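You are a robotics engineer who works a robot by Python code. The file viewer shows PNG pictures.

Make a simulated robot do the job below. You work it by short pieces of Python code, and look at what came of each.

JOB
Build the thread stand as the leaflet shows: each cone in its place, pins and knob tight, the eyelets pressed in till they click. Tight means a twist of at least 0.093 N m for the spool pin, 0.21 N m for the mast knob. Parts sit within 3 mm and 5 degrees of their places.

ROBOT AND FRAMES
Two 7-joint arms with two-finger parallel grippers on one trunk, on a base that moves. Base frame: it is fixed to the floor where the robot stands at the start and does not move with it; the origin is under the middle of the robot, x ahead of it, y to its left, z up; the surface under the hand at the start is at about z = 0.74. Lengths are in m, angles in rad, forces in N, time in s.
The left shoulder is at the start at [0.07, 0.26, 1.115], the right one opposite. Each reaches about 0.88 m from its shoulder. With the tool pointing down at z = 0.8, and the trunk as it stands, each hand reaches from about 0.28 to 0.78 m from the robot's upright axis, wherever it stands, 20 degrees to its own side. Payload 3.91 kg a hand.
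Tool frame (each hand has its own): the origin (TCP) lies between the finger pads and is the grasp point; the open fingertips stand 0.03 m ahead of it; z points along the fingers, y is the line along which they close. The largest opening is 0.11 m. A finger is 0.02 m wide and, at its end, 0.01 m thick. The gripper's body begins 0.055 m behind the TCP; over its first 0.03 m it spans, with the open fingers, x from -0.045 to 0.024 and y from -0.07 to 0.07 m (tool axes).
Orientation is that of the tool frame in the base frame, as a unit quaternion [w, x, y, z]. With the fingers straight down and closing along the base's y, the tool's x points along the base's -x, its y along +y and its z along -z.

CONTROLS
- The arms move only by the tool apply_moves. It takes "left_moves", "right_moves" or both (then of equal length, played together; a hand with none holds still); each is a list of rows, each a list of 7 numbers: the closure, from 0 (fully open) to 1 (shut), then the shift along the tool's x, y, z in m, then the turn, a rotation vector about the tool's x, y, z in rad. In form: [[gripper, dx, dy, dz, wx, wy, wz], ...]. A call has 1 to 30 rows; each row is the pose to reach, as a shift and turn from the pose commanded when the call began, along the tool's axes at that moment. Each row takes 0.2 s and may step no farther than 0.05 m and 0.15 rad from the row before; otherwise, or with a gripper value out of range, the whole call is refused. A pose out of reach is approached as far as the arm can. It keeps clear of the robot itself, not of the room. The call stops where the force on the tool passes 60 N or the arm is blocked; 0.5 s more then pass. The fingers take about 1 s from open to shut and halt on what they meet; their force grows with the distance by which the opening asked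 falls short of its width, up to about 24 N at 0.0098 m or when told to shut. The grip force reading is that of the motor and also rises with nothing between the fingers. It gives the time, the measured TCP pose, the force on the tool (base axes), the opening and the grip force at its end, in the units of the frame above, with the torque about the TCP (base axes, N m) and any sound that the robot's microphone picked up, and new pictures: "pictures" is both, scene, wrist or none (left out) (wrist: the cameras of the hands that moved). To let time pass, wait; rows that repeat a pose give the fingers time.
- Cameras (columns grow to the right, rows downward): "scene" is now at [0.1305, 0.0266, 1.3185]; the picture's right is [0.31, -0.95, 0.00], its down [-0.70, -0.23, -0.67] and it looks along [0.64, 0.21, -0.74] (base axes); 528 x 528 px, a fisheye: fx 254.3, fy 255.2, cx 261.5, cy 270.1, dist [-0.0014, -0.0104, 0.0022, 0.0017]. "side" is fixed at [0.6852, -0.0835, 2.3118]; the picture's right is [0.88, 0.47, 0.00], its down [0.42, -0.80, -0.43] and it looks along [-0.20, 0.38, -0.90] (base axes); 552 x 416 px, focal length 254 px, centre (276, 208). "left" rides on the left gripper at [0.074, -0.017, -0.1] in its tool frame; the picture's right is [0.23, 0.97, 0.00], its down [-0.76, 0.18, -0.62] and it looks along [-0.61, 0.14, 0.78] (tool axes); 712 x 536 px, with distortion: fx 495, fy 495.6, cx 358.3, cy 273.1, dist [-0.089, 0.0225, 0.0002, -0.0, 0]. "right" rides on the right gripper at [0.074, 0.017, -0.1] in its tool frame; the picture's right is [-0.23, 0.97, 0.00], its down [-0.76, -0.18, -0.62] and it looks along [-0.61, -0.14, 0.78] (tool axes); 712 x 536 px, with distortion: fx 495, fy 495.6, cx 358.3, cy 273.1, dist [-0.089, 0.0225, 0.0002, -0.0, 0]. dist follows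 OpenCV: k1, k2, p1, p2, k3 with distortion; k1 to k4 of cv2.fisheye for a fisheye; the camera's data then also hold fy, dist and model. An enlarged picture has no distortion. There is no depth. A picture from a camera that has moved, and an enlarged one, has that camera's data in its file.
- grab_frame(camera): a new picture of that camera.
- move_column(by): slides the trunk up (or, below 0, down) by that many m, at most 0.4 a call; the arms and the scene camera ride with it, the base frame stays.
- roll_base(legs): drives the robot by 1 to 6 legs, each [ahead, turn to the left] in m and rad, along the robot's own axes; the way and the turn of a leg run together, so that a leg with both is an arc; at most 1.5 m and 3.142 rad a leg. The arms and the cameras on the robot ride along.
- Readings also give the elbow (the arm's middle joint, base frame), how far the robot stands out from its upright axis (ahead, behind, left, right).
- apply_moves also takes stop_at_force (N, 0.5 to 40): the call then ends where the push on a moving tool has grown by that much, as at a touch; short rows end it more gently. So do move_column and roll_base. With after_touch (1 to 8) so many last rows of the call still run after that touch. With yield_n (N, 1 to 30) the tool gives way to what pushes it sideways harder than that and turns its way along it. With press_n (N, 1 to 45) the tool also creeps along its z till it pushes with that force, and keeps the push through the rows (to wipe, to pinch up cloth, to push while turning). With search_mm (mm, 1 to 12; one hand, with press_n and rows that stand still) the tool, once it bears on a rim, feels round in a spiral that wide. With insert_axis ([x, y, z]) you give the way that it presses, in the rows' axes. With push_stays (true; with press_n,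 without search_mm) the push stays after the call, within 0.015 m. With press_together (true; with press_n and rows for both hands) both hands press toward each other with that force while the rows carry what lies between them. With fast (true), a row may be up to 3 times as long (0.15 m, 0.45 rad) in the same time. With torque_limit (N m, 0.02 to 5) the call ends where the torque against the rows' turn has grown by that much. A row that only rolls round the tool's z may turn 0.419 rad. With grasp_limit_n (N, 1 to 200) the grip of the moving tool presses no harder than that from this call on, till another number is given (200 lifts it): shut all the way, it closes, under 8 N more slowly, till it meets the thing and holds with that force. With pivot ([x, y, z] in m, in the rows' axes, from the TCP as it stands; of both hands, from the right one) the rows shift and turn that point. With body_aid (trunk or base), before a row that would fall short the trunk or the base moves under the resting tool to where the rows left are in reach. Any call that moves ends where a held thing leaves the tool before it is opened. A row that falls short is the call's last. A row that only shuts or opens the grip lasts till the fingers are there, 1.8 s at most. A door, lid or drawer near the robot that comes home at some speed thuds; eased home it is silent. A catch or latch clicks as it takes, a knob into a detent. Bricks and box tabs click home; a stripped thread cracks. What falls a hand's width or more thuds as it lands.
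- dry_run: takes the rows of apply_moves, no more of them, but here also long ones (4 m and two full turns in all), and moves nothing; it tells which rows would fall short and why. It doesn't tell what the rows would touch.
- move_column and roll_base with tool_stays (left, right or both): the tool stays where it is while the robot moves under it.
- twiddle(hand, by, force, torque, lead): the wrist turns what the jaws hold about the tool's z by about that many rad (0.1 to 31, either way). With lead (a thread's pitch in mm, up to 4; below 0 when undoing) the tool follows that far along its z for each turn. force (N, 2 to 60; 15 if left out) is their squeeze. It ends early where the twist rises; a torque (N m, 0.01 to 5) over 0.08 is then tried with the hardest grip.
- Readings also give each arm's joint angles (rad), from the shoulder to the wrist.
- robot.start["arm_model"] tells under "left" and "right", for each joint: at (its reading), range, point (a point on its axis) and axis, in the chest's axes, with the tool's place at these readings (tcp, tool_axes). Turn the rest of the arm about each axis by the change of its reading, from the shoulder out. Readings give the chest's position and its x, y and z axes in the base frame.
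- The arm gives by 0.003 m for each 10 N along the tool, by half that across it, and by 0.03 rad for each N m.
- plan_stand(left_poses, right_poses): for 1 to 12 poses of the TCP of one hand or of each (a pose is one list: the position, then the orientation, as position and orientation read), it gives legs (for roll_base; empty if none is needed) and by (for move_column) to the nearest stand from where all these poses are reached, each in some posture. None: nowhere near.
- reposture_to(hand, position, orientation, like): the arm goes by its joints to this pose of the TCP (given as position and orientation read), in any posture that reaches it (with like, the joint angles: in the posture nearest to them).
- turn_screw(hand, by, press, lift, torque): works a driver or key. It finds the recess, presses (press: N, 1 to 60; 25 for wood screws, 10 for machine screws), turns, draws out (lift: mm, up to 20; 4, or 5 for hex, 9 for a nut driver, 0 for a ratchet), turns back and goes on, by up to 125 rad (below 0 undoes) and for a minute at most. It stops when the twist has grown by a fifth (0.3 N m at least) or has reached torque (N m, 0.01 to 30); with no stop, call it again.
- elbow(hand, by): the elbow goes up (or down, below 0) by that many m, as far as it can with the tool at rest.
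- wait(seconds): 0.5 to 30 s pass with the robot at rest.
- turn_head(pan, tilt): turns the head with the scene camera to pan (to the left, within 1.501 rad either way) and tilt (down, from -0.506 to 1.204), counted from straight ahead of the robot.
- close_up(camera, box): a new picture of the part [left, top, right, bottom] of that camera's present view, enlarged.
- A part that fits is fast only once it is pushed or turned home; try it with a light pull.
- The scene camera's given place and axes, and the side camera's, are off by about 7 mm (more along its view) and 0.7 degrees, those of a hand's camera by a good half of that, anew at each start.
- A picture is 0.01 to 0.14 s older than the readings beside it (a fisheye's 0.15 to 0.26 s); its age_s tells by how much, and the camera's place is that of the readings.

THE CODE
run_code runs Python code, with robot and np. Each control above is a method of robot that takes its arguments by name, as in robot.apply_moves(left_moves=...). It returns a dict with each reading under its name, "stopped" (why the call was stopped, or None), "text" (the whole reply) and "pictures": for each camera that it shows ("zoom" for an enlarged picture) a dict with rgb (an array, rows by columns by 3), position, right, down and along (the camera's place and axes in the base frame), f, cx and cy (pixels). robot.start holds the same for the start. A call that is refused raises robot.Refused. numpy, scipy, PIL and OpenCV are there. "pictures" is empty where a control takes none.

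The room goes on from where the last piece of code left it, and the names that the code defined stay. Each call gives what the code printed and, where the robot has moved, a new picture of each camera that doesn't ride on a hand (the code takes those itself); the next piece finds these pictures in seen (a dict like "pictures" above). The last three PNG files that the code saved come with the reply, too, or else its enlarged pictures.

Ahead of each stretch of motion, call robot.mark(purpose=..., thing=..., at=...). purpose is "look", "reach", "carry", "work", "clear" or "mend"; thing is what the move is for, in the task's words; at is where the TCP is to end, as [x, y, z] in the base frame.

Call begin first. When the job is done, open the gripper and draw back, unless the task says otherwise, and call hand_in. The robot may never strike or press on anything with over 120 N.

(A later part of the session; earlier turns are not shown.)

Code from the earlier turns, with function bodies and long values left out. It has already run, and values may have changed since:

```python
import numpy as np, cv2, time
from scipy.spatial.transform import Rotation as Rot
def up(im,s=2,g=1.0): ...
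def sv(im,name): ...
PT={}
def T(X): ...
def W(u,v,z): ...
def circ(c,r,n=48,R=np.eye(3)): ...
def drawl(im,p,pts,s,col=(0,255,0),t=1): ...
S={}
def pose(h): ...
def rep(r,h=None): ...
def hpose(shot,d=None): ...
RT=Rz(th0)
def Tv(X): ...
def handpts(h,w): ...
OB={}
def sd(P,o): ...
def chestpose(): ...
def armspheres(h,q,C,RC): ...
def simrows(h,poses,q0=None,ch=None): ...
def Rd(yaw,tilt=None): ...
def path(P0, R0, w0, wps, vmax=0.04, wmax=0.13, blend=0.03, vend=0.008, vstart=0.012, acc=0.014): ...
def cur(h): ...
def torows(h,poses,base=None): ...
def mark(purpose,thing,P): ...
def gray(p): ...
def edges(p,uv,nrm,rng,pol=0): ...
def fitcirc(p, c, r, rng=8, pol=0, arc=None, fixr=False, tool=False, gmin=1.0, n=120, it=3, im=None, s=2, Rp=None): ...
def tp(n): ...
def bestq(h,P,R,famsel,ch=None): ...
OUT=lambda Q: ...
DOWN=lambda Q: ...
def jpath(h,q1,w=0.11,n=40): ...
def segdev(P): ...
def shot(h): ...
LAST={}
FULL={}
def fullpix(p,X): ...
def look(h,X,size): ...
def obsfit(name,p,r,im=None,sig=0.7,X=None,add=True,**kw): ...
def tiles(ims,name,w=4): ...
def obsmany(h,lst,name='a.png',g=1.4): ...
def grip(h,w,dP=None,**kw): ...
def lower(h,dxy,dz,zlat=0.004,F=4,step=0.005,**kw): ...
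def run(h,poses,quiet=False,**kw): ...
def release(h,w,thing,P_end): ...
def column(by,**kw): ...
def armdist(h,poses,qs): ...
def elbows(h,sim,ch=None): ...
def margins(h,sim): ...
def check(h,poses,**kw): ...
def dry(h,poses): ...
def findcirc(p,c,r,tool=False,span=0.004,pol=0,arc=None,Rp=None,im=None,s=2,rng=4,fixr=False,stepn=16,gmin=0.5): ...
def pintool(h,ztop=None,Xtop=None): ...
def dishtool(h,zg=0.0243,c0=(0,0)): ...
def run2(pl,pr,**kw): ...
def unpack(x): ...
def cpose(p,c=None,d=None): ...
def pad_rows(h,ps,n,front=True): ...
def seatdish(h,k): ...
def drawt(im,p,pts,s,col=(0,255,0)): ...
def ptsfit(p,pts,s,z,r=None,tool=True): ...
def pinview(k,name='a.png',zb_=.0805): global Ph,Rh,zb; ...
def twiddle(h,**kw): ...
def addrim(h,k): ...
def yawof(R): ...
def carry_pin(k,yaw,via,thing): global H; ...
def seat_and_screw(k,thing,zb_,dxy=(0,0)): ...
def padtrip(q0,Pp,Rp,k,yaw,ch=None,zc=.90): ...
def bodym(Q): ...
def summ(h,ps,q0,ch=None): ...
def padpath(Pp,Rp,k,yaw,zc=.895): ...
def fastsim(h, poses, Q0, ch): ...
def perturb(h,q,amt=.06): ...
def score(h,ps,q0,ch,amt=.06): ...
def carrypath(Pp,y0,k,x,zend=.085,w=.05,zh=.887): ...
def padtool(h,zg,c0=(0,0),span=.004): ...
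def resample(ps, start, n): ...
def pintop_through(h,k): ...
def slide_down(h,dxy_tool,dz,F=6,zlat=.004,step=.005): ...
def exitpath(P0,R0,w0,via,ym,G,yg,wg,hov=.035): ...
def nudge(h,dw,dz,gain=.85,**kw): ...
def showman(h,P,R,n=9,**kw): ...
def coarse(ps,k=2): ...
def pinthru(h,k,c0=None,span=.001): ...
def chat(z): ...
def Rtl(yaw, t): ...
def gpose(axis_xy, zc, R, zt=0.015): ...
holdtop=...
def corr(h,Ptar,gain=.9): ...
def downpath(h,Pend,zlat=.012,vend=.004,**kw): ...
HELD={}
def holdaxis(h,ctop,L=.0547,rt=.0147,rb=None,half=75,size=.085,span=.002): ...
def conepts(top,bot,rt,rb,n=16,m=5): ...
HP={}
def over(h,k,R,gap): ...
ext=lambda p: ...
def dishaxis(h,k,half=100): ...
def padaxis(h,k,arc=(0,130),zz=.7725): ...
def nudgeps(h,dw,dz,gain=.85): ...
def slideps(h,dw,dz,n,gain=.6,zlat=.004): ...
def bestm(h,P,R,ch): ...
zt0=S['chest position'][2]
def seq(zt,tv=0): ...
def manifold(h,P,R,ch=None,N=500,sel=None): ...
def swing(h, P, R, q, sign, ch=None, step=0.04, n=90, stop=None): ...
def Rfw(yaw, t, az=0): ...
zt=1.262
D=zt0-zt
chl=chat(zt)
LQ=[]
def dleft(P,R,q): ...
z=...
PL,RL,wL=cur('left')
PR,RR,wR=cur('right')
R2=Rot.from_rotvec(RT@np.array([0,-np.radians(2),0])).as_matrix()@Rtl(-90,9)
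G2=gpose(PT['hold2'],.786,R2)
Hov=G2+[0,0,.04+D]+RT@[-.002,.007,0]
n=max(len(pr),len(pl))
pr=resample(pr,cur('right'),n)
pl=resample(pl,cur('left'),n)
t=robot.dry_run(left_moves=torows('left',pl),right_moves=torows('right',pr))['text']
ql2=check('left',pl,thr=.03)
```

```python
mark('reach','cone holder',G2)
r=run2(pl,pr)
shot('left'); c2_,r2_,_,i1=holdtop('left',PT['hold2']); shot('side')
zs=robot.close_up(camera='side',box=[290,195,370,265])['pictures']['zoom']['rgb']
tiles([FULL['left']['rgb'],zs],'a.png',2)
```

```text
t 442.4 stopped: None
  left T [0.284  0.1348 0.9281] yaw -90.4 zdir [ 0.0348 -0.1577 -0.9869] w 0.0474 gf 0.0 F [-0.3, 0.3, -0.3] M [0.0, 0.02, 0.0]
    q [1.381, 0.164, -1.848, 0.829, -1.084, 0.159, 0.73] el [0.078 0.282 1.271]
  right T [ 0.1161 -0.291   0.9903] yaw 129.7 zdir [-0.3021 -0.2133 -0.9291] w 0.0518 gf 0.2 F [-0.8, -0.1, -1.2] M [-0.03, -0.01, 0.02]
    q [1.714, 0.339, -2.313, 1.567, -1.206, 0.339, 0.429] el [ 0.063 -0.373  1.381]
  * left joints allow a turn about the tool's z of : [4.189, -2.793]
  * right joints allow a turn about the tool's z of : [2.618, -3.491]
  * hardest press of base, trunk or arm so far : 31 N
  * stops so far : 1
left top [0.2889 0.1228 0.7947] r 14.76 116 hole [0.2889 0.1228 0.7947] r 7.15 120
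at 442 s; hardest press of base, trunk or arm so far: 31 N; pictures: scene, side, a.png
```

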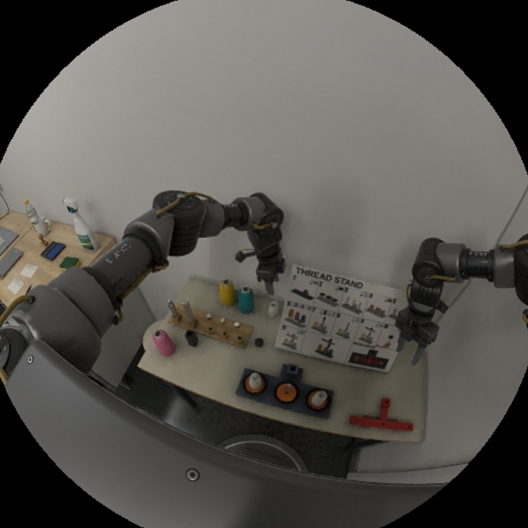

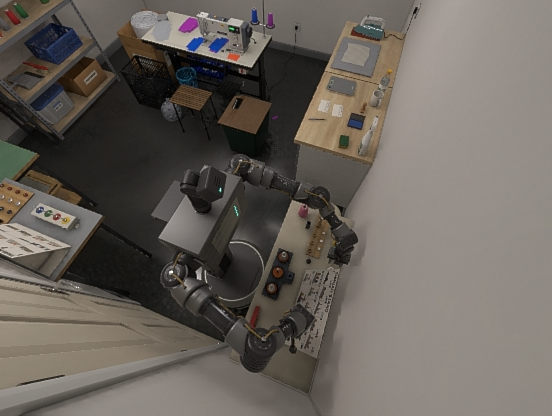

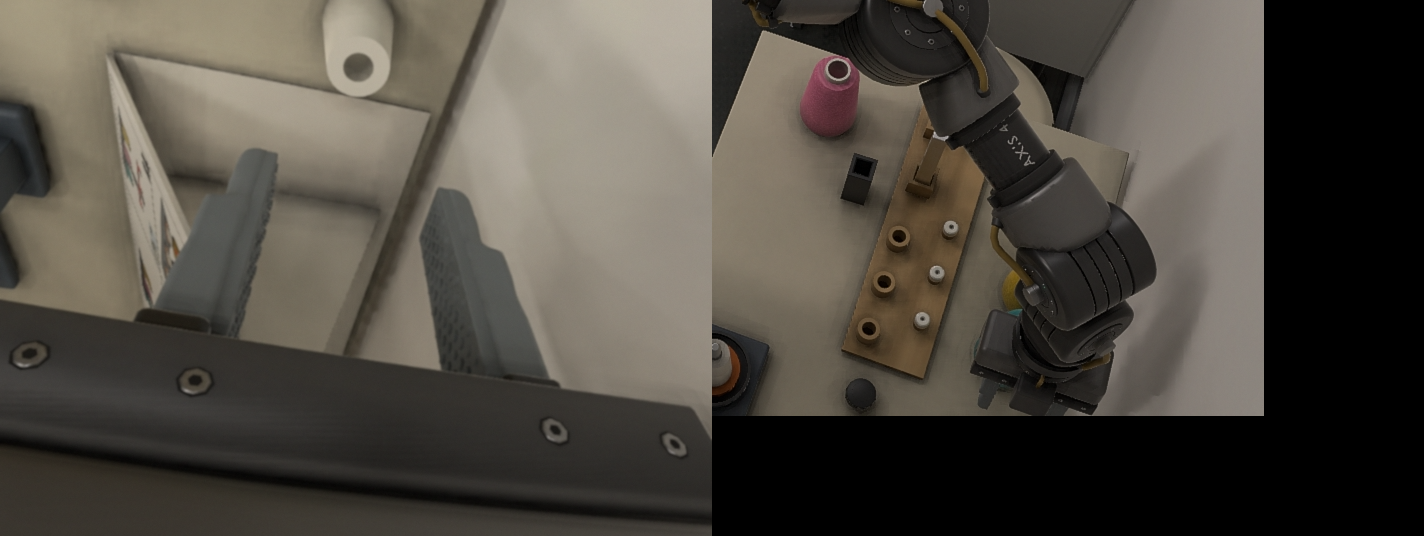

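```python
r=column(-D); rep(r)
shot('left'); c2_,r2_,_,i1=holdtop('left',c2_)
zs=robot.close_up(camera='side',box=[305,225,365,285])['pictures']['zoom']['rgb']
Ph,Rh=hpose(LAST['left']); tar=gpose(c2_,.786,Rh); print(T(tar),T(Ph))
e=corr('left',tar,.85); ps=downpath('left',e); print(dry('left',ps)); 
off=Ph-cur('left')[0]
check('left',[(p+off,R,w) for p,R,w in ps],thr=.03)
tiles([FULL['left']['rgb'],zs],'a.png',2)
```

```text
column None [0.1991, 0.1649, 1.2616]
t 444.1 stopped: None
  left T [0.2838 0.1346 0.8402] yaw -90.3 zdir [ 0.0365 -0.1564 -0.987 ] w 0.0474 gf 0.2 F [-0.6, 0.5, 0.0] M [0.0, -0.01, 0.01]
    q [1.395, 0.166, -1.883, 0.848, -1.063, 0.178, 0.757] el [0.078 0.286 1.185]
  right T [ 0.1158 -0.2903  0.9034] yaw 129.8 zdir [-0.2987 -0.2153 -0.9297] w 0.0518 gf 0.0 F [-0.4, 0.4, 0.5] M [0.0, -0.04, 0.01]
    q [1.728, 0.332, -2.335, 1.576, -1.187, 0.349, 0.442] el [ 0.063 -0.372  1.298]
  * hardest press of base, trunk or arm so far : 31 N
  * stops so far : 1
left top [0.2882 0.1219 0.7947] r 14.76 111 hole [0.2882 0.1219 0.7947] r 7.15 120
[0.2877 0.1242 0.8008] [0.2838 0.134  0.8407]
(0, 'every row is in reach')
 check left 3 rows; ik err max 0.0001 q end [ 1.32  0.06 -1.95  0.62 -1.    0.26  0.69] | finger-hold2 5mm@2, body-leaf 9mm@1, body-backwall 17mm@1, cam-coneT 20mm@2, arm-leaf 21mm@2, finger-table 28mm@2, arm-backwall 36mm@2
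   margins [1.6  0.46 0.61 0.59 0.42 1.75 2.28] elbow v 0.25 0.26 z 1.16 1.17
at 444 s; hardest press of base, trunk or arm so far: 31 N; pictures: scene, side, a.png
```

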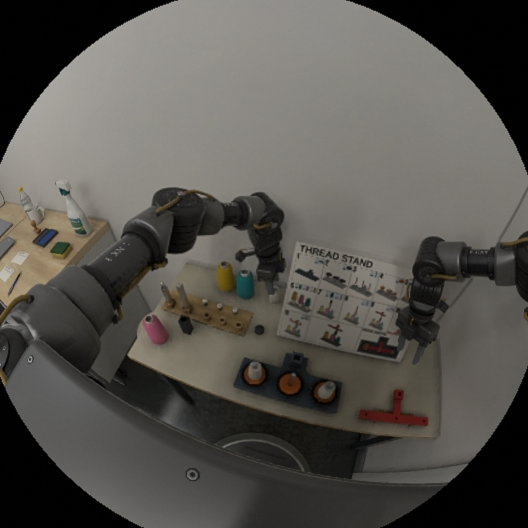

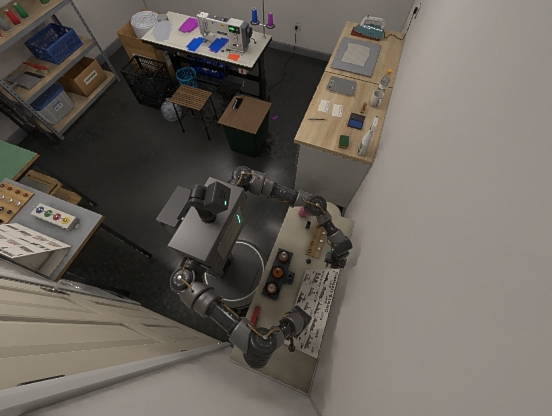

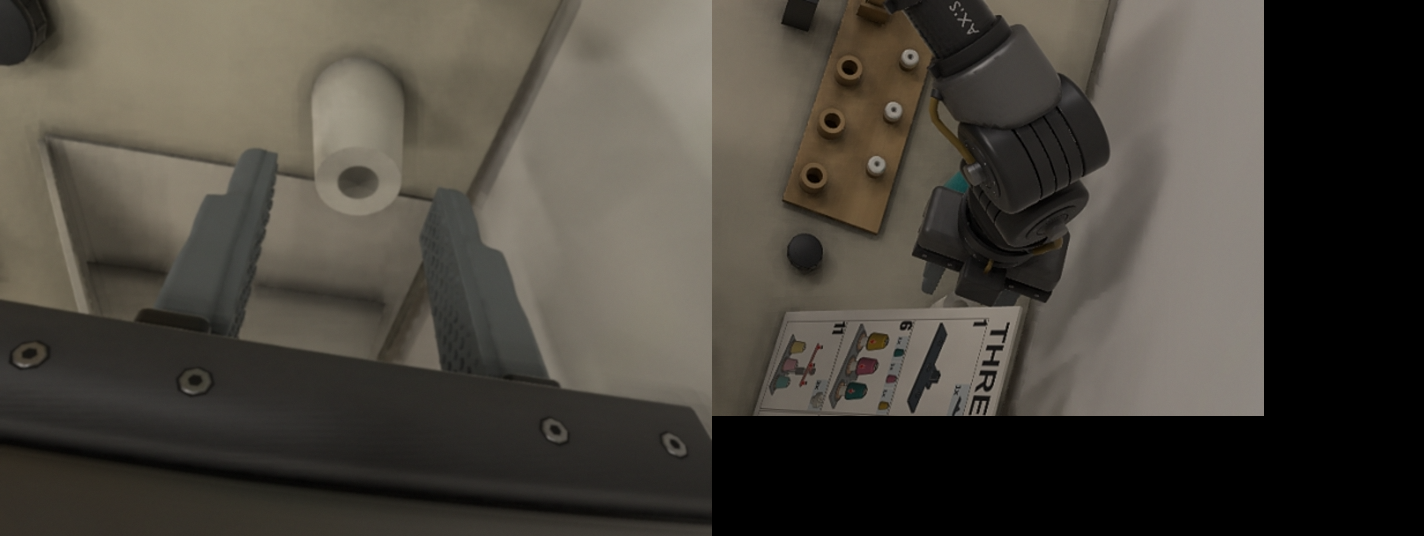

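```python
r=run('left',ps)
shot('left'); c2_,r2_,_,i1=holdtop('left',c2_); Ph,Rh=hpose(LAST['left']); a=Rh.T@(np.array([*c2_[:2],.783])-Ph); print('axis in tool',a)
if abs(a[0])<.004 and abs(a[1])<.004:
    r=grip('left',.021); shot('left'); i2=holdaxis('left',c2_); print(HELD['left'])
    tiles([i1,i2],'a.png',2)
```

```text
t 445.1 stopped: None
  left T [0.2867 0.1258 0.7995] yaw -90.4 zdir [ 0.0363 -0.1564 -0.987 ] w 0.0474 gf 0.0 F [0.1, 0.1, 0.2] M [-0.01, 0.02, -0.02]
    q [1.319, 0.077, -1.936, 0.658, -1.005, 0.236, 0.695] el [0.075 0.251 1.157]
  * left joints allow a turn about the tool's z of : [4.189, -6.283]
  * hardest press of base, trunk or arm so far : 31 N
  * stops so far : 1
    off cmd mm [-3.8  0.6 -1.4] mrad [ 0.1 -2.  -1. ]
left top [0.2892 0.1223 0.7947] r 14.76 108 hole [0.2891 0.1223 0.7947] r 7.15 113
axis in tool [-0.0011  0.0023  0.0167]
t 445.8 stopped: None
  left T [0.2871 0.126  0.7995] yaw -90.4 zdir [ 0.0363 -0.1564 -0.987 ] w 0.0323 gf 24.0 F [0.7, 0.6, -0.9] M [-0.01, 0.07, 0.01]
    q [1.319, 0.073, -1.937, 0.653, -1.005, 0.239, 0.693] el [0.075 0.253 1.156]
  * left joints allow a turn about the tool's z of : [4.189, -6.283]
  * hardest press of base, trunk or arm so far : 31 N
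  * stops so far : 1
    off cmd mm [-3.4  0.7 -1.4] mrad [ 0.1 -2.  -1. ]
left top [0.2879 0.1228 0.7946] r 14.69 bottom [0.2875 0.1229 0.7399] 42 axis [ 0.008 -0.003  1.   ]
(array([-0.0026,  0.001 ,  0.0051]), array([ 0.0061, -0.0014,  0.059 ]))
at 446 s; hardest press of base, trunk or arm so far: 31 N; pictures: scene, side, a.png
```

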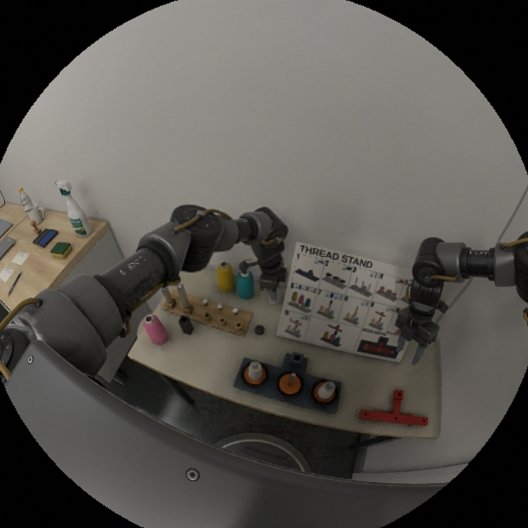

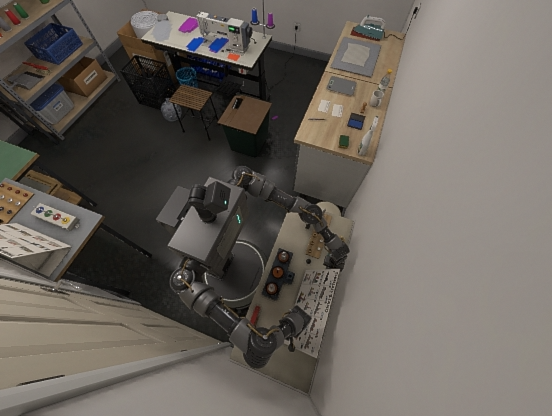

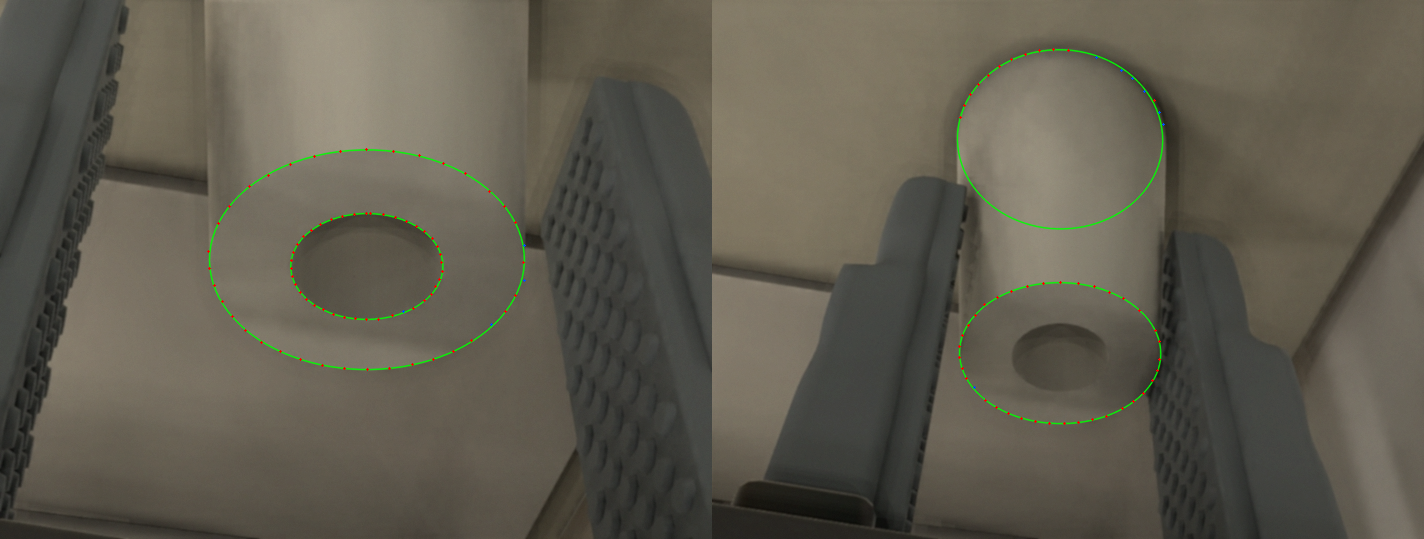

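```python
OB.pop('hold2',None); HP['left']=conepts(*HELD['left'],.0147,.019)
PL,RL,wL=cur('left'); HM=over('left','M',RL,.008)+RT@[.002,-.001,0]
ps=path(PL,RL,wL,[(PL+RT@[-.004,.009,.05],None,None,.03),(W(.14,.135,.915),None,None,.06),(HM+[0,0,.012],None,None,.012),(HM,None,None)],vend=.005)
d=dry('left',ext(ps)); print(len(ps),d); check('left',ps,held=HP['left'],thr=.025)
if d[0]==0:
    mark('carry','cone holder',HM-[0,0,.084])
    r=run('left',ps)
    shot('left'); Ph,Rh=hpose(LAST['left']); i1=holdaxis('left',Ph+Rh@HELD['left'][0]); print(HELD['left'])
    aL,pL_,i2=padaxis('left','M',arc=(180,150)); tiles([i1,i2],'a.png',2)
    e=aL-(Ph+Rh@HELD['left'][1]); print((RT.T@e*1e3).round(1))
```

```text
13 (0, 'every row is in reach')
 check left 13 rows; ik err max 0.0001 q end [ 1.42  0.1  -1.71  2.07 -1.37 -0.3   1.95] | body-leaf 12mm@0, held-pinM 13mm@12, body-backwall 15mm@0, held-table 19mm@0, arm-leaf 24mm@0, arm-backwall 34mm@0
   margins [1.51 0.49 0.64 0.43 0.09 1.71 1.04] elbow v 0.26 0.38 z 1.17 1.22
t 448.9 stopped: None
  left T [-0.0041  0.0035  0.9156] yaw -90.4 zdir [ 0.0363 -0.1564 -0.987 ] w 0.0321 gf 24.1 F [-0.5, 0.4, -1.0] M [-0.01, 0.0, -0.03]
    q [1.56, 0.066, -1.881, 2.108, -1.178, -0.267, 2.007] el [0.089 0.248 1.244]
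  * left joints allow a turn about the tool's z of : [5.061, -1.047]
  * hardest press of base, trunk or arm so far : 31 N
  * stops so far : 1
    off cmd mm [-5.2  0.2 -1.3] mrad [ 0.1 -2.  -1. ]
left top [-0.0028  0.0011  0.9106] r 14.68 bottom [-0.0031  0.0017  0.8559] 57 axis [ 0.004 -0.012  1.   ]
(array([-0.0027,  0.001 ,  0.0052]), array([ 0.0064, -0.0012,  0.0591]))
left M pad [-0.0016 -0.0015  0.7725] r 29.14 43 rim [-0.0007 -0.0016  0.7694] 31 map [-0.0002  0.0011  0.7694]
[  2.4  -3.3 -86.5]
at 449 s; hardest press of base, trunk or arm so far: 31 N; pictures: scene, side, a.png
```

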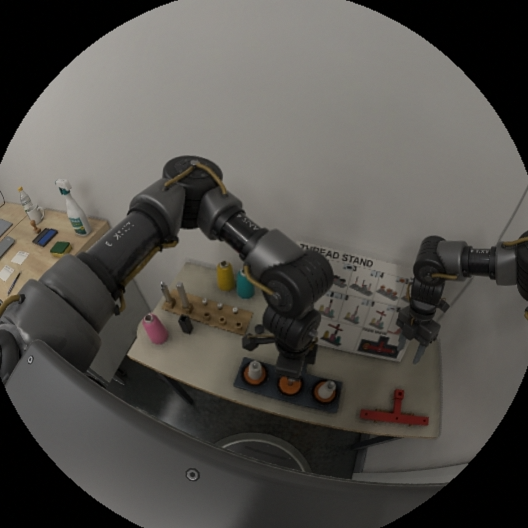

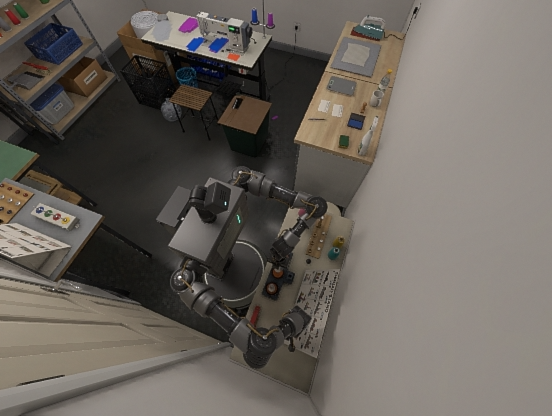

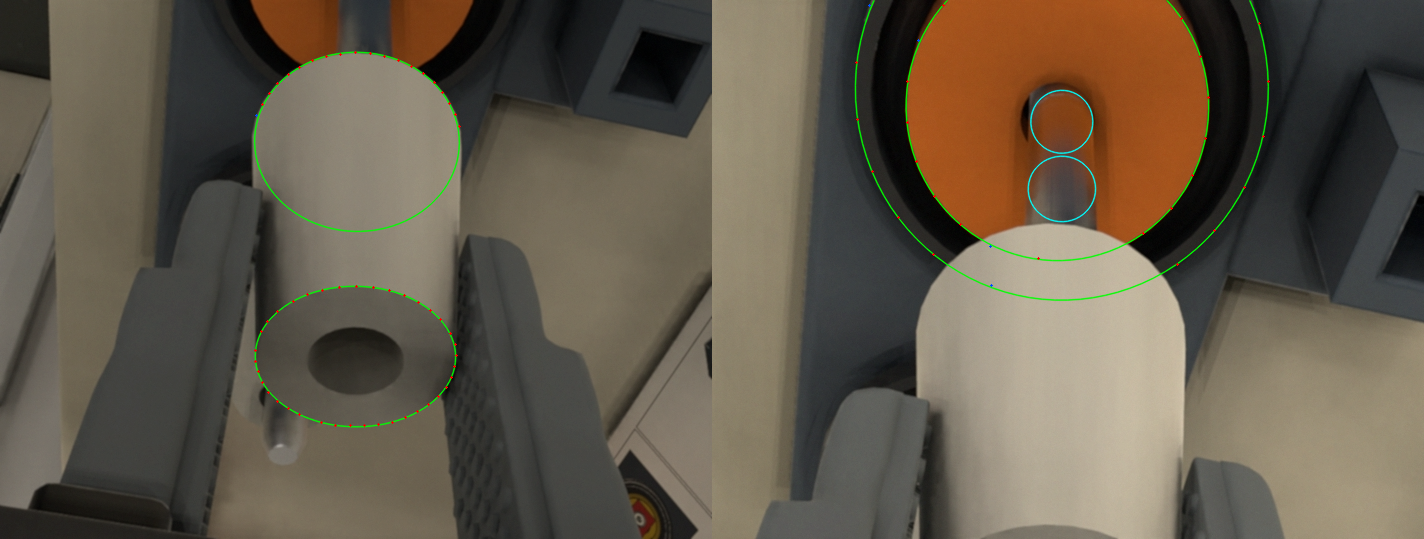

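```python
r=run('left',nudgeps('left',e,.003,.85))
shot('left'); Ph,Rh=hpose(LAST['left']); aL,pL_,i2=padaxis('left','M',arc=(180,150),zz=.774)
b=Ph+Rh@HELD['left'][1]; e=aL-b; print((RT.T@e*1e3).round(1),T(b))
if np.linalg.norm(e[:2])<.002:
    ps=slideps('left',e,b[2]-.7738,15); d=dry('left',ps); print(d)
    if d[0]==0:
        r=run('left',ps,stop_at_force=7)
        shot('left'); Ph,Rh=hpose(LAST['left']); i1=holdaxis('left',Ph+Rh@HELD['left'][0]); tiles([i2,i1],'a.png',2)
```

```text
t 449.6 stopped: None
  left T [-0.0007  0.0029  0.9133] yaw -90.4 zdir [ 0.0363 -0.1564 -0.987 ] w 0.0321 gf 24.3 F [0.5, -0.3, -0.2] M [-0.01, -0.03, 0.01]
    q [1.555, 0.065, -1.883, 2.089, -1.175, -0.267, 1.99] el [0.086 0.247 1.242]
  * left joints allow a turn about the tool's z of : [5.061, -1.047]
  * hardest press of base, trunk or arm so far : 31 N
  * stops so far : 1
    off cmd mm [-3.7  2.4 -0.6] mrad [ 0.1 -2.  -1. ]
left M pad [-0.0012 -0.001   0.774 ] r 28.96 41 rim [-0.0002 -0.0017  0.7694] 33 map [-0.0002  0.0011  0.7694]
[ -1.1  -1.3 -84.2] [ 0.0009 -0.0004  0.8536]
(0, 'every row is in reach')
t 453.7 stopped: stopped in row 17 (left hand): the force on the tool changed by as much as was asked; the commanded pose now lies on the row's line, as far along as the tool got
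  left T [-0.0008  0.0013  0.8386] yaw -90.4 zdir [ 0.0363 -0.1564 -0.987 ] w 0.0321 gf 24.0 F [0.4, 0.4, 1.0] M [0.04, 0.04, -0.01]
    q [1.388, 0.066, -1.967, 1.946, -1.103, -0.396, 1.826] el [0.08  0.248 1.18 ]
  * left joints allow a turn about the tool's z of : [4.887, -1.222]
  * hardest press of base, trunk or arm so far : 31 N
  * stops so far : 1
    off cmd mm [-3.2  1.6  4.5] mrad [ 0.1 -2.  -1. ]
left top [ 0.0004 -0.0011  0.833 ] r 14.74 bottom [ 0.0002 -0.0006  0.7783] 59 axis [ 0.003 -0.009  1.   ]
at 454 s; hardest press of base, trunk or arm so far: 31 N; pictures: scene, side, a.png
```

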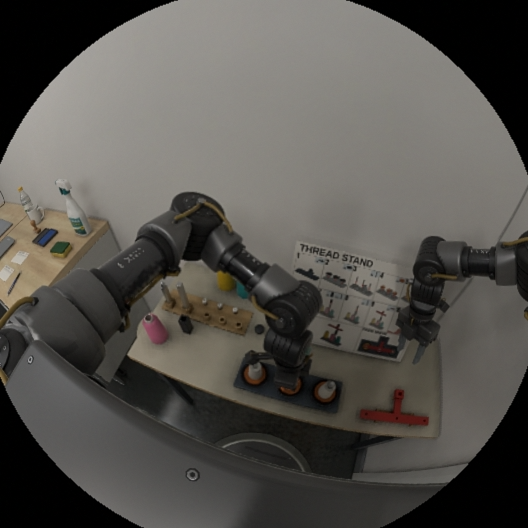

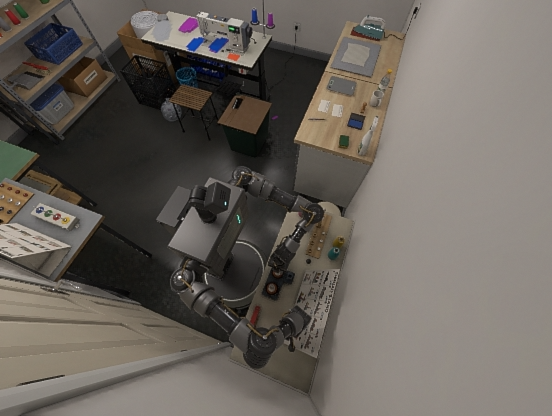

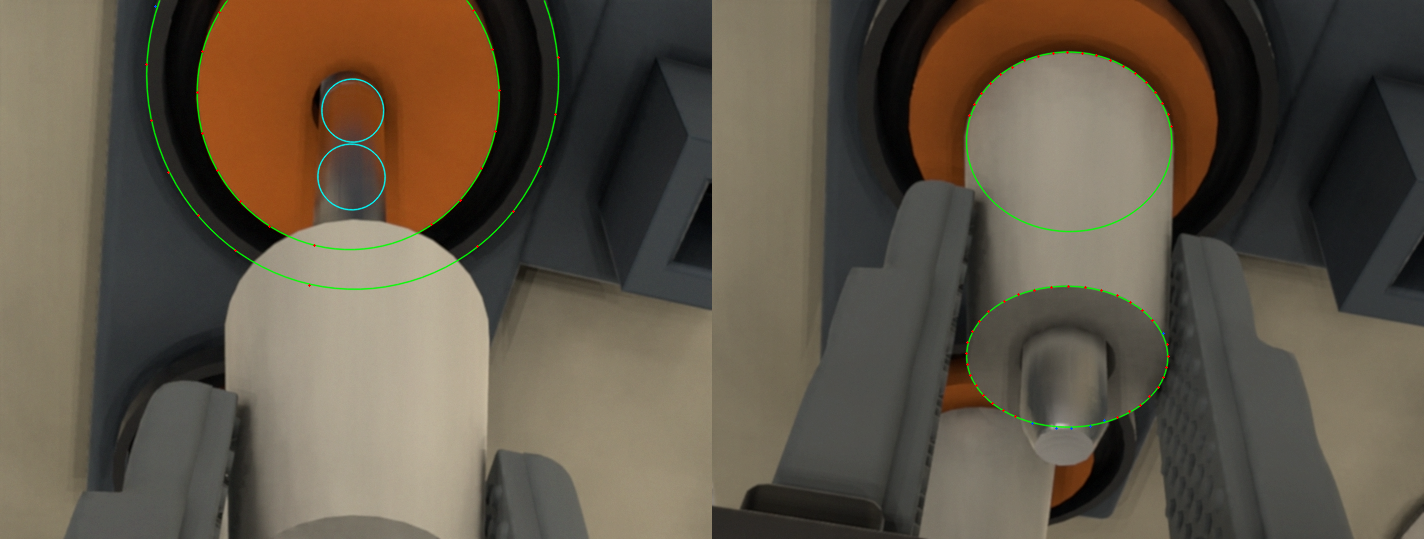

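```python
mark('clear','cone holder',pose('left')[0])
r=grip('left',.052)
shot('left'); Ph,Rh=hpose(LAST['left']); i1=holdaxis('left',Ph+Rh@HELD['left'][0]-[0,0,.003])
aL,pL_,i2=padaxis('left','M',arc=(0,120),zz=.775)
OB['holdMp']=('cyl',*tp('topM')[:2],.774,.829,.019,.0147)
zs=look('scene',PT['coneT']-[0,0,.05],.22); tiles([i1,i2,up(zs['rgb'],1,1.3)],'a.png',3)
PL,RL,wL=cur('left')
Rc=Rot.from_rotvec(RT@np.array([0,-np.radians(2),0])).as_matrix()@Rd(-90)
GT=gpose(PT['coneT'],.822,Rc)
ps=path(PL,RL,wL,[(PL+[0,0,.07],None,None,.025),(W(.19,.20,.925),Rc,.076,.06),(GT+[0,0,.068],None,None)],vend=.005)
print(len(ps),dry('left',ps+[(GT,Rc,.076)])); check('left',ps+[(GT,Rc,.076)],thr=.03)
```

```text
t 454.2 stopped: None
  left T [-0.0005  0.0012  0.8385] yaw -90.4 zdir [ 0.0363 -0.1564 -0.987 ] w 0.052 gf 0.1 F [-0.2, -0.2, 0.1] M [-0.01, -0.01, -0.01]
    q [1.388, 0.066, -1.967, 1.946, -1.103, -0.398, 1.826] el [0.082 0.247 1.177]
  * left joints allow a turn about the tool's z of : [4.887, -1.222]
  * hardest press of base, trunk or arm so far : 31 N
  * stops so far : 1
    off cmd mm [-2.9  1.5 -0.1] mrad [ 0.1 -2.  -1. ]
left top [ 0.0004 -0.0011  0.8331] r 15.19 bottom [ 0.0002 -0.0006  0.7784] 60 axis [ 0.003 -0.009  1.   ]
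left M pad [-0.0009 -0.0006  0.775 ] r 28.76 59 rim [-0.0003  0.0003  0.7694] 29 map [-0.0002  0.0011  0.7694]
14 (0, 'every row is in reach')
 check left 15 rows; ik err max 0.0001 q end [ 1.48  0.25 -2.12  0.96 -1.02  0.22  0.82] | finger-holdMp 8mm@0, finger-coneT 9mm@14, finger-pinM 17mm@0, body-backwall 23mm@13
   margins [1.32 0.45 0.45 0.48 0.26 1.65 1.07] elbow v 0.24 0.38 z 1.19 1.27
at 454 s; hardest press of base, trunk or arm so far: 31 N; pictures: scene, side
```

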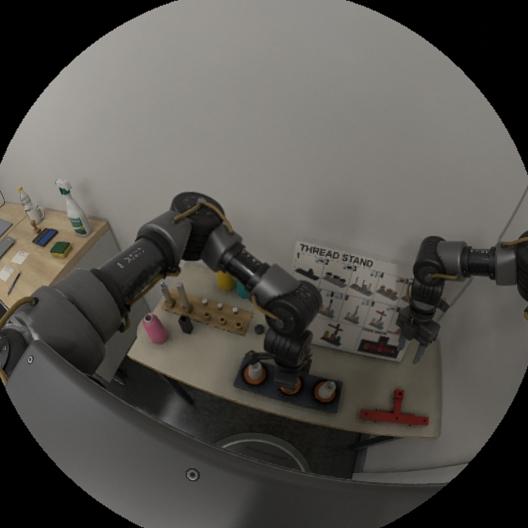

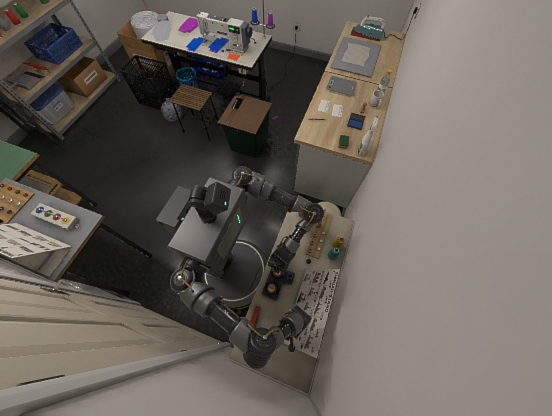

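```python
tiles([i1,i2],'a.png',2)
shot('scene'); shot('right')
zs=look('scene',W(0,0,.79),.30); sv(up(zs['rgb'],2,1.5),'b.png')
sv(FULL['right']['rgb'],'r.png')
```

```text
at 454 s; hardest press of base, trunk or arm so far: 31 N; pictures: a.png, b.png, r.png
```

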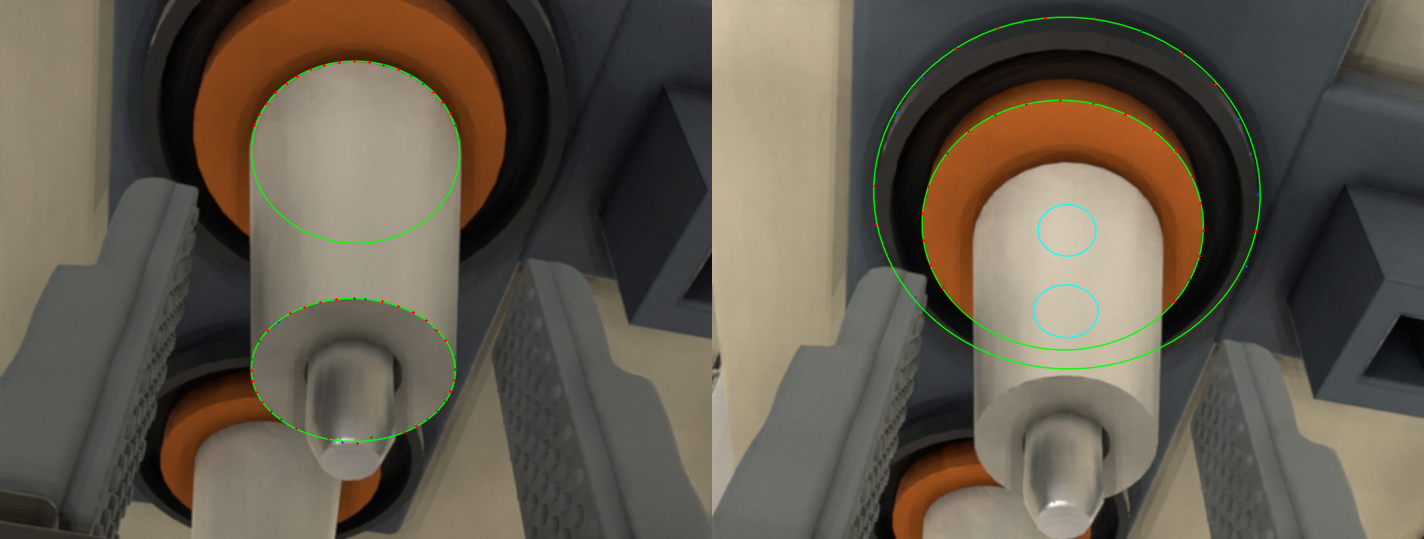

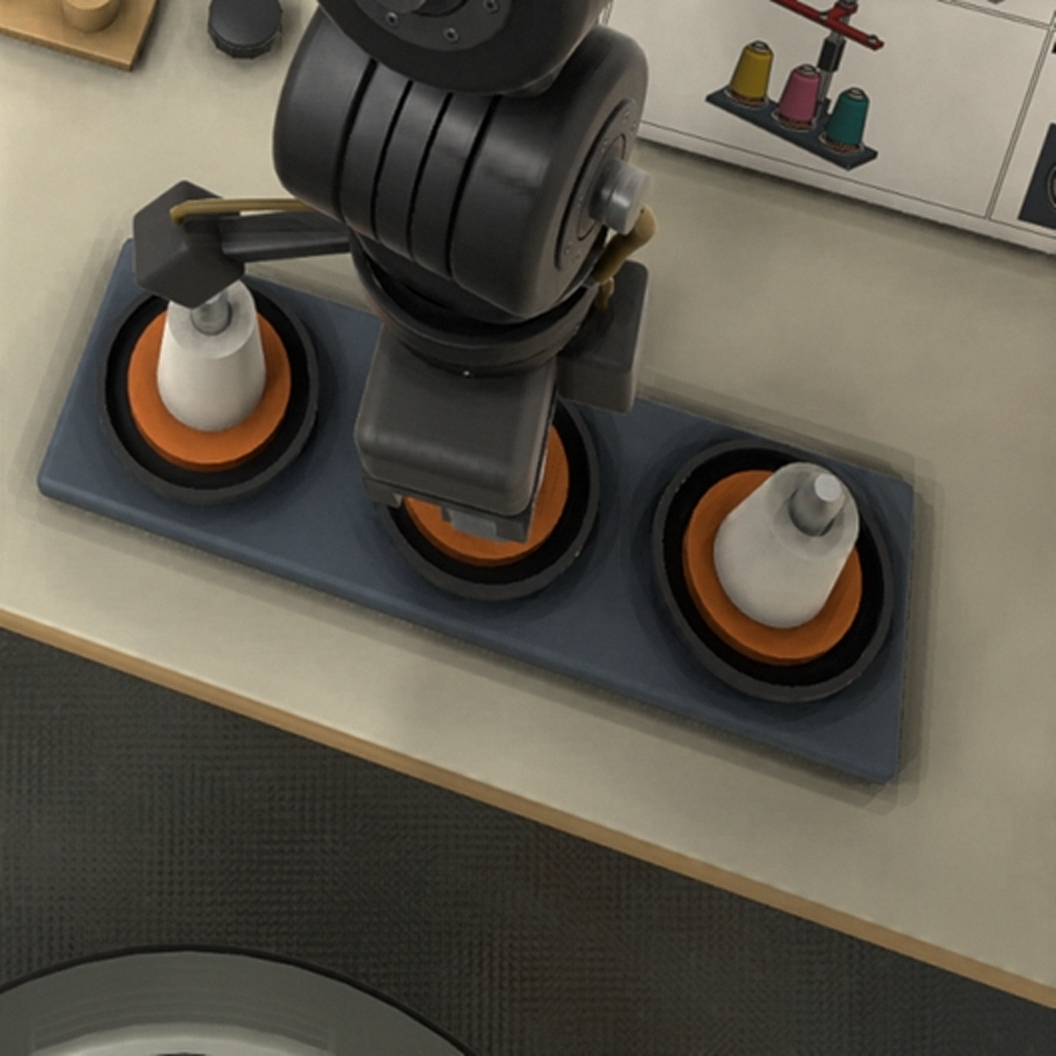

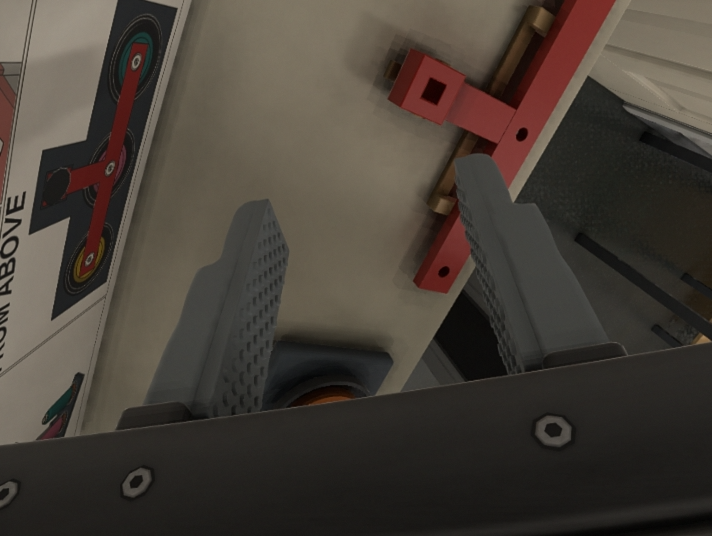

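```python
shot('left'); Ph,Rh=hpose(LAST['left'])
z=look('left',W(0,0,.838),.045); im=up(z['rgb'],1,1.5)
ct,rt_,n,e_=findcirc(z,W(0,0,.8497),.0039,span=.003,im=im,s=1,rng=5); print('pin top',T(ct),rt_,n)
c1,r1,n1,_=findcirc(z,W(0.0004,-.001,.833),.0147,span=.002,im=im,s=1,rng=5,arc=(0,140)); print('holder top',T(c1),r1,n1)
c3,r3,n3,_=fitcirc(z,c1,.00714,im=im,s=1,rng=5,arc=(0,90),fixr=True); print('hole',T(c3),r3,n3)
z2=look('left',W(0,0.005,.778),.06); im2=up(z2['rgb'],1,1.5)
for zz,col in ((.7742,(0,255,0)),(.778,(0,255,255))): drawl(im2,z2,circ([ct[0],ct[1],zz],.019),1,col)
tiles([im,im2],'a.png',2)
```

```text
pin top [-0.0001 -0.0003  0.8497] 0.003935086968396117 94
holder top [ 0.0003 -0.001   0.833 ] 0.014685826116341952 52
hole [ 0.0006 -0.0015  0.833 ] 0.00714 21
at 454 s; hardest press of base, trunk or arm so far: 31 N; pictures: a.png
```

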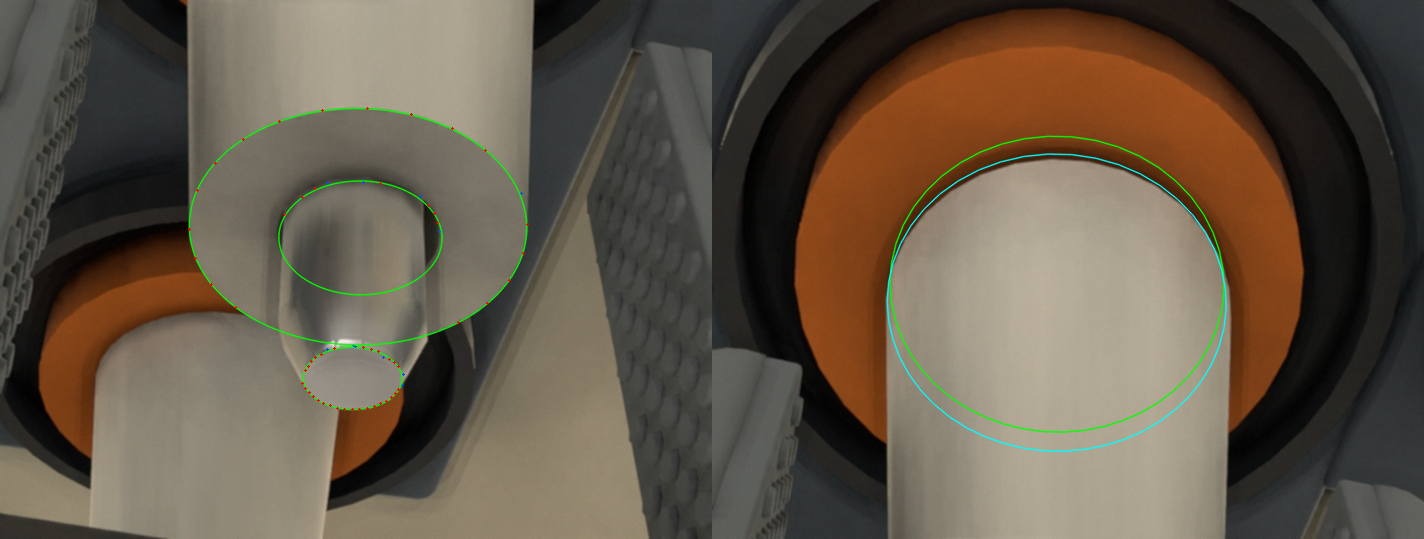

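```python
mark('mend','cone holder',pose('left')[0]-[0,0,.0045])
r=grip('left',.021)
P,R,w=cur('left'); d=RT@np.array([-.0006,.0016,0])
ps=[(P+d*.7+[0,0,.0005],R,w),(P+d+[0,0,.0005],R,w),(P+d-[0,0,.002],R,w),(P+d-[0,0,.004],R,w),(P+d-[0,0,.0058],R,w)]
r=run('left',ps,stop_at_force=6)
shot('left'); Ph,Rh=hpose(LAST['left']); i1=holdaxis('left',Ph+Rh@HELD['left'][0]); print(HELD['left'])
z=look('left',W(0,0,.838),.045); im=up(z['rgb'],1,1.5)
ct,rt_,n,e_=findcirc(z,W(0,0,.8497),.0039,span=.003,im=im,s=1,rng=5); print('pin top',T(ct),rt_,n)
tiles([i1,im],'a.png',2)
```

```text
t 455.0 stopped: None
  left T [-0.0004  0.0013  0.8382] yaw -90.4 zdir [ 0.0363 -0.1564 -0.987 ] w 0.032 gf 24.4 F [0.4, -0.8, 0.5] M [0.01, -0.04, 0.03]
    q [1.386, 0.066, -1.967, 1.944, -1.103, -0.396, 1.824] el [0.079 0.248 1.174]
  * left joints allow a turn about the tool's z of : [4.887, -1.222]
  * hardest press of base, trunk or arm so far : 31 N
  * stops so far : 1
    off cmd mm [-2.8  1.6 -0.4] mrad [ 0.1 -2.  -1. ]
t 456.9 stopped: stopped in row 5 (left hand): the force on the tool changed by as much as was asked; the commanded pose now lies on the row's line, as far along as the tool got
  left T [-0.0023  0.0038  0.8326] yaw -90.4 zdir [ 0.0363 -0.1564 -0.987 ] w 0.032 gf 24.0 F [-0.5, 0.2, 0.6] M [-0.02, 0.02, 0.04]
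    q [1.377, 0.07, -1.97, 1.941, -1.098, -0.405, 1.815] el [0.079 0.248 1.174]
  * left joints allow a turn about the tool's z of : [4.887, -1.222]
  * hardest press of base, trunk or arm so far : 31 N
  * stops so far : 1
    off cmd mm [-4.1  2.5 -0.2] mrad [ 0.1 -2.  -1. ]
left top [-0.0004  0.0006  0.8287] r 14.72 bottom [-0.0005  0.0012  0.774 ] 60 axis [ 0.002 -0.01   1.   ]
(array([-0.002 ,  0.001 ,  0.0046]), array([ 0.0071, -0.0011,  0.0585]))
pin top [-0.0003  0.0003  0.8497] 0.0039108588367458685 90
at 457 s; hardest press of base, trunk or arm so far: 31 N; pictures: scene, side, a.png
```

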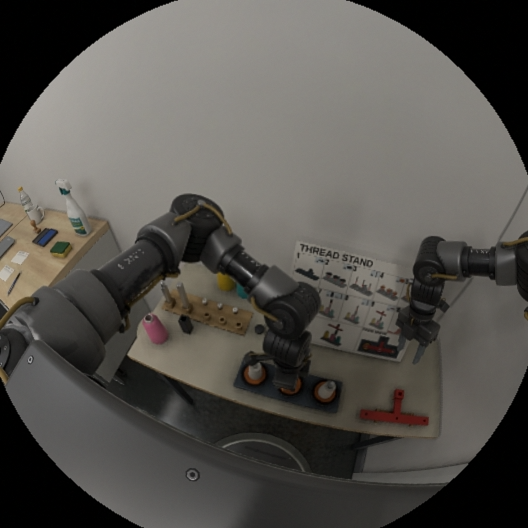

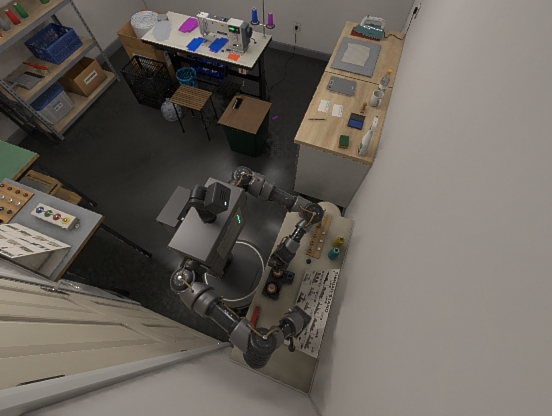

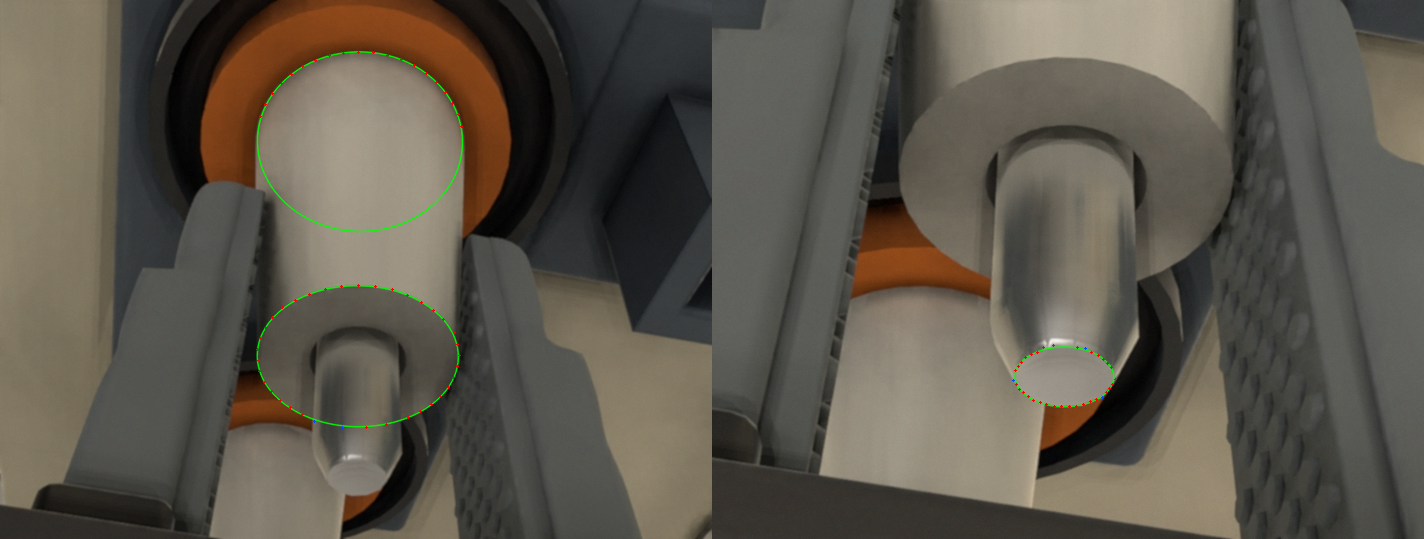

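```python
mark('clear','cone holder',pose('left')[0])
r=grip('left',.052,quiet=True)
PL,RL,wL=cur('left')
ps=path(PL,RL,wL,[(PL+[0,0,.075],None,None,.025),(W(.19,.20,.925),Rc,.076,.06),(GT+[0,0,.068],None,None)],vend=.005)
d=dry('left',ps+[(GT,Rc,.076)]); print(len(ps),d); check('left',ps,thr=.03)
if d[0]==0:
    mark('reach','teal cone',GT)
    r=run('left',ps)
    shot('left'); z=look('left',PT['coneT']-[0,0,.02],.10); im=up(z['rgb'],1,1.4)
    cT,r1,n1,_=findcirc(z,PT['coneT'],.014,span=.004,im=im,s=1,rng=5); print(T(cT),r1,n1)
    tiles([im,FULL['left']['rgb']],'a.png',2)
```

```text
14 (0, 'every row is in reach')
 check left 14 rows; ik err max 0.0001 q end [ 1.61  0.3  -2.08  1.09 -1.12  0.23  0.86] | finger-holdMp 8mm@0, finger-pinM 17mm@0, body-backwall 23mm@13, finger-coneT 23mm@13
   margins [1.32 0.45 0.49 0.47 0.26 1.64 1.07] elbow v 0.24 0.38 z 1.19 1.27
t 460.9 stopped: None
  left T [0.2806 0.227  0.9057] yaw -90.2 zdir [ 0.0337 -0.005  -0.9994] w 0.0763 gf 0.0 F [0.0, -0.4, 0.5] M [-0.01, 0.02, 0.01]
    q [1.593, 0.311, -2.047, 1.086, -1.131, 0.211, 0.84] el [0.078 0.342 1.253]
  * left joints allow a turn about the tool's z of : [4.189, -2.269]
  * hardest press of base, trunk or arm so far : 31 N
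  * stops so far : 1
    off cmd mm [-0.5  0.4  0.7] mrad [-4.9  1.2 -3. ]
[0.2801 0.2297 0.8549] 0.013534987813383633 74
at 461 s; hardest press of base, trunk or arm so far: 31 N; pictures: scene, side, a.png
```

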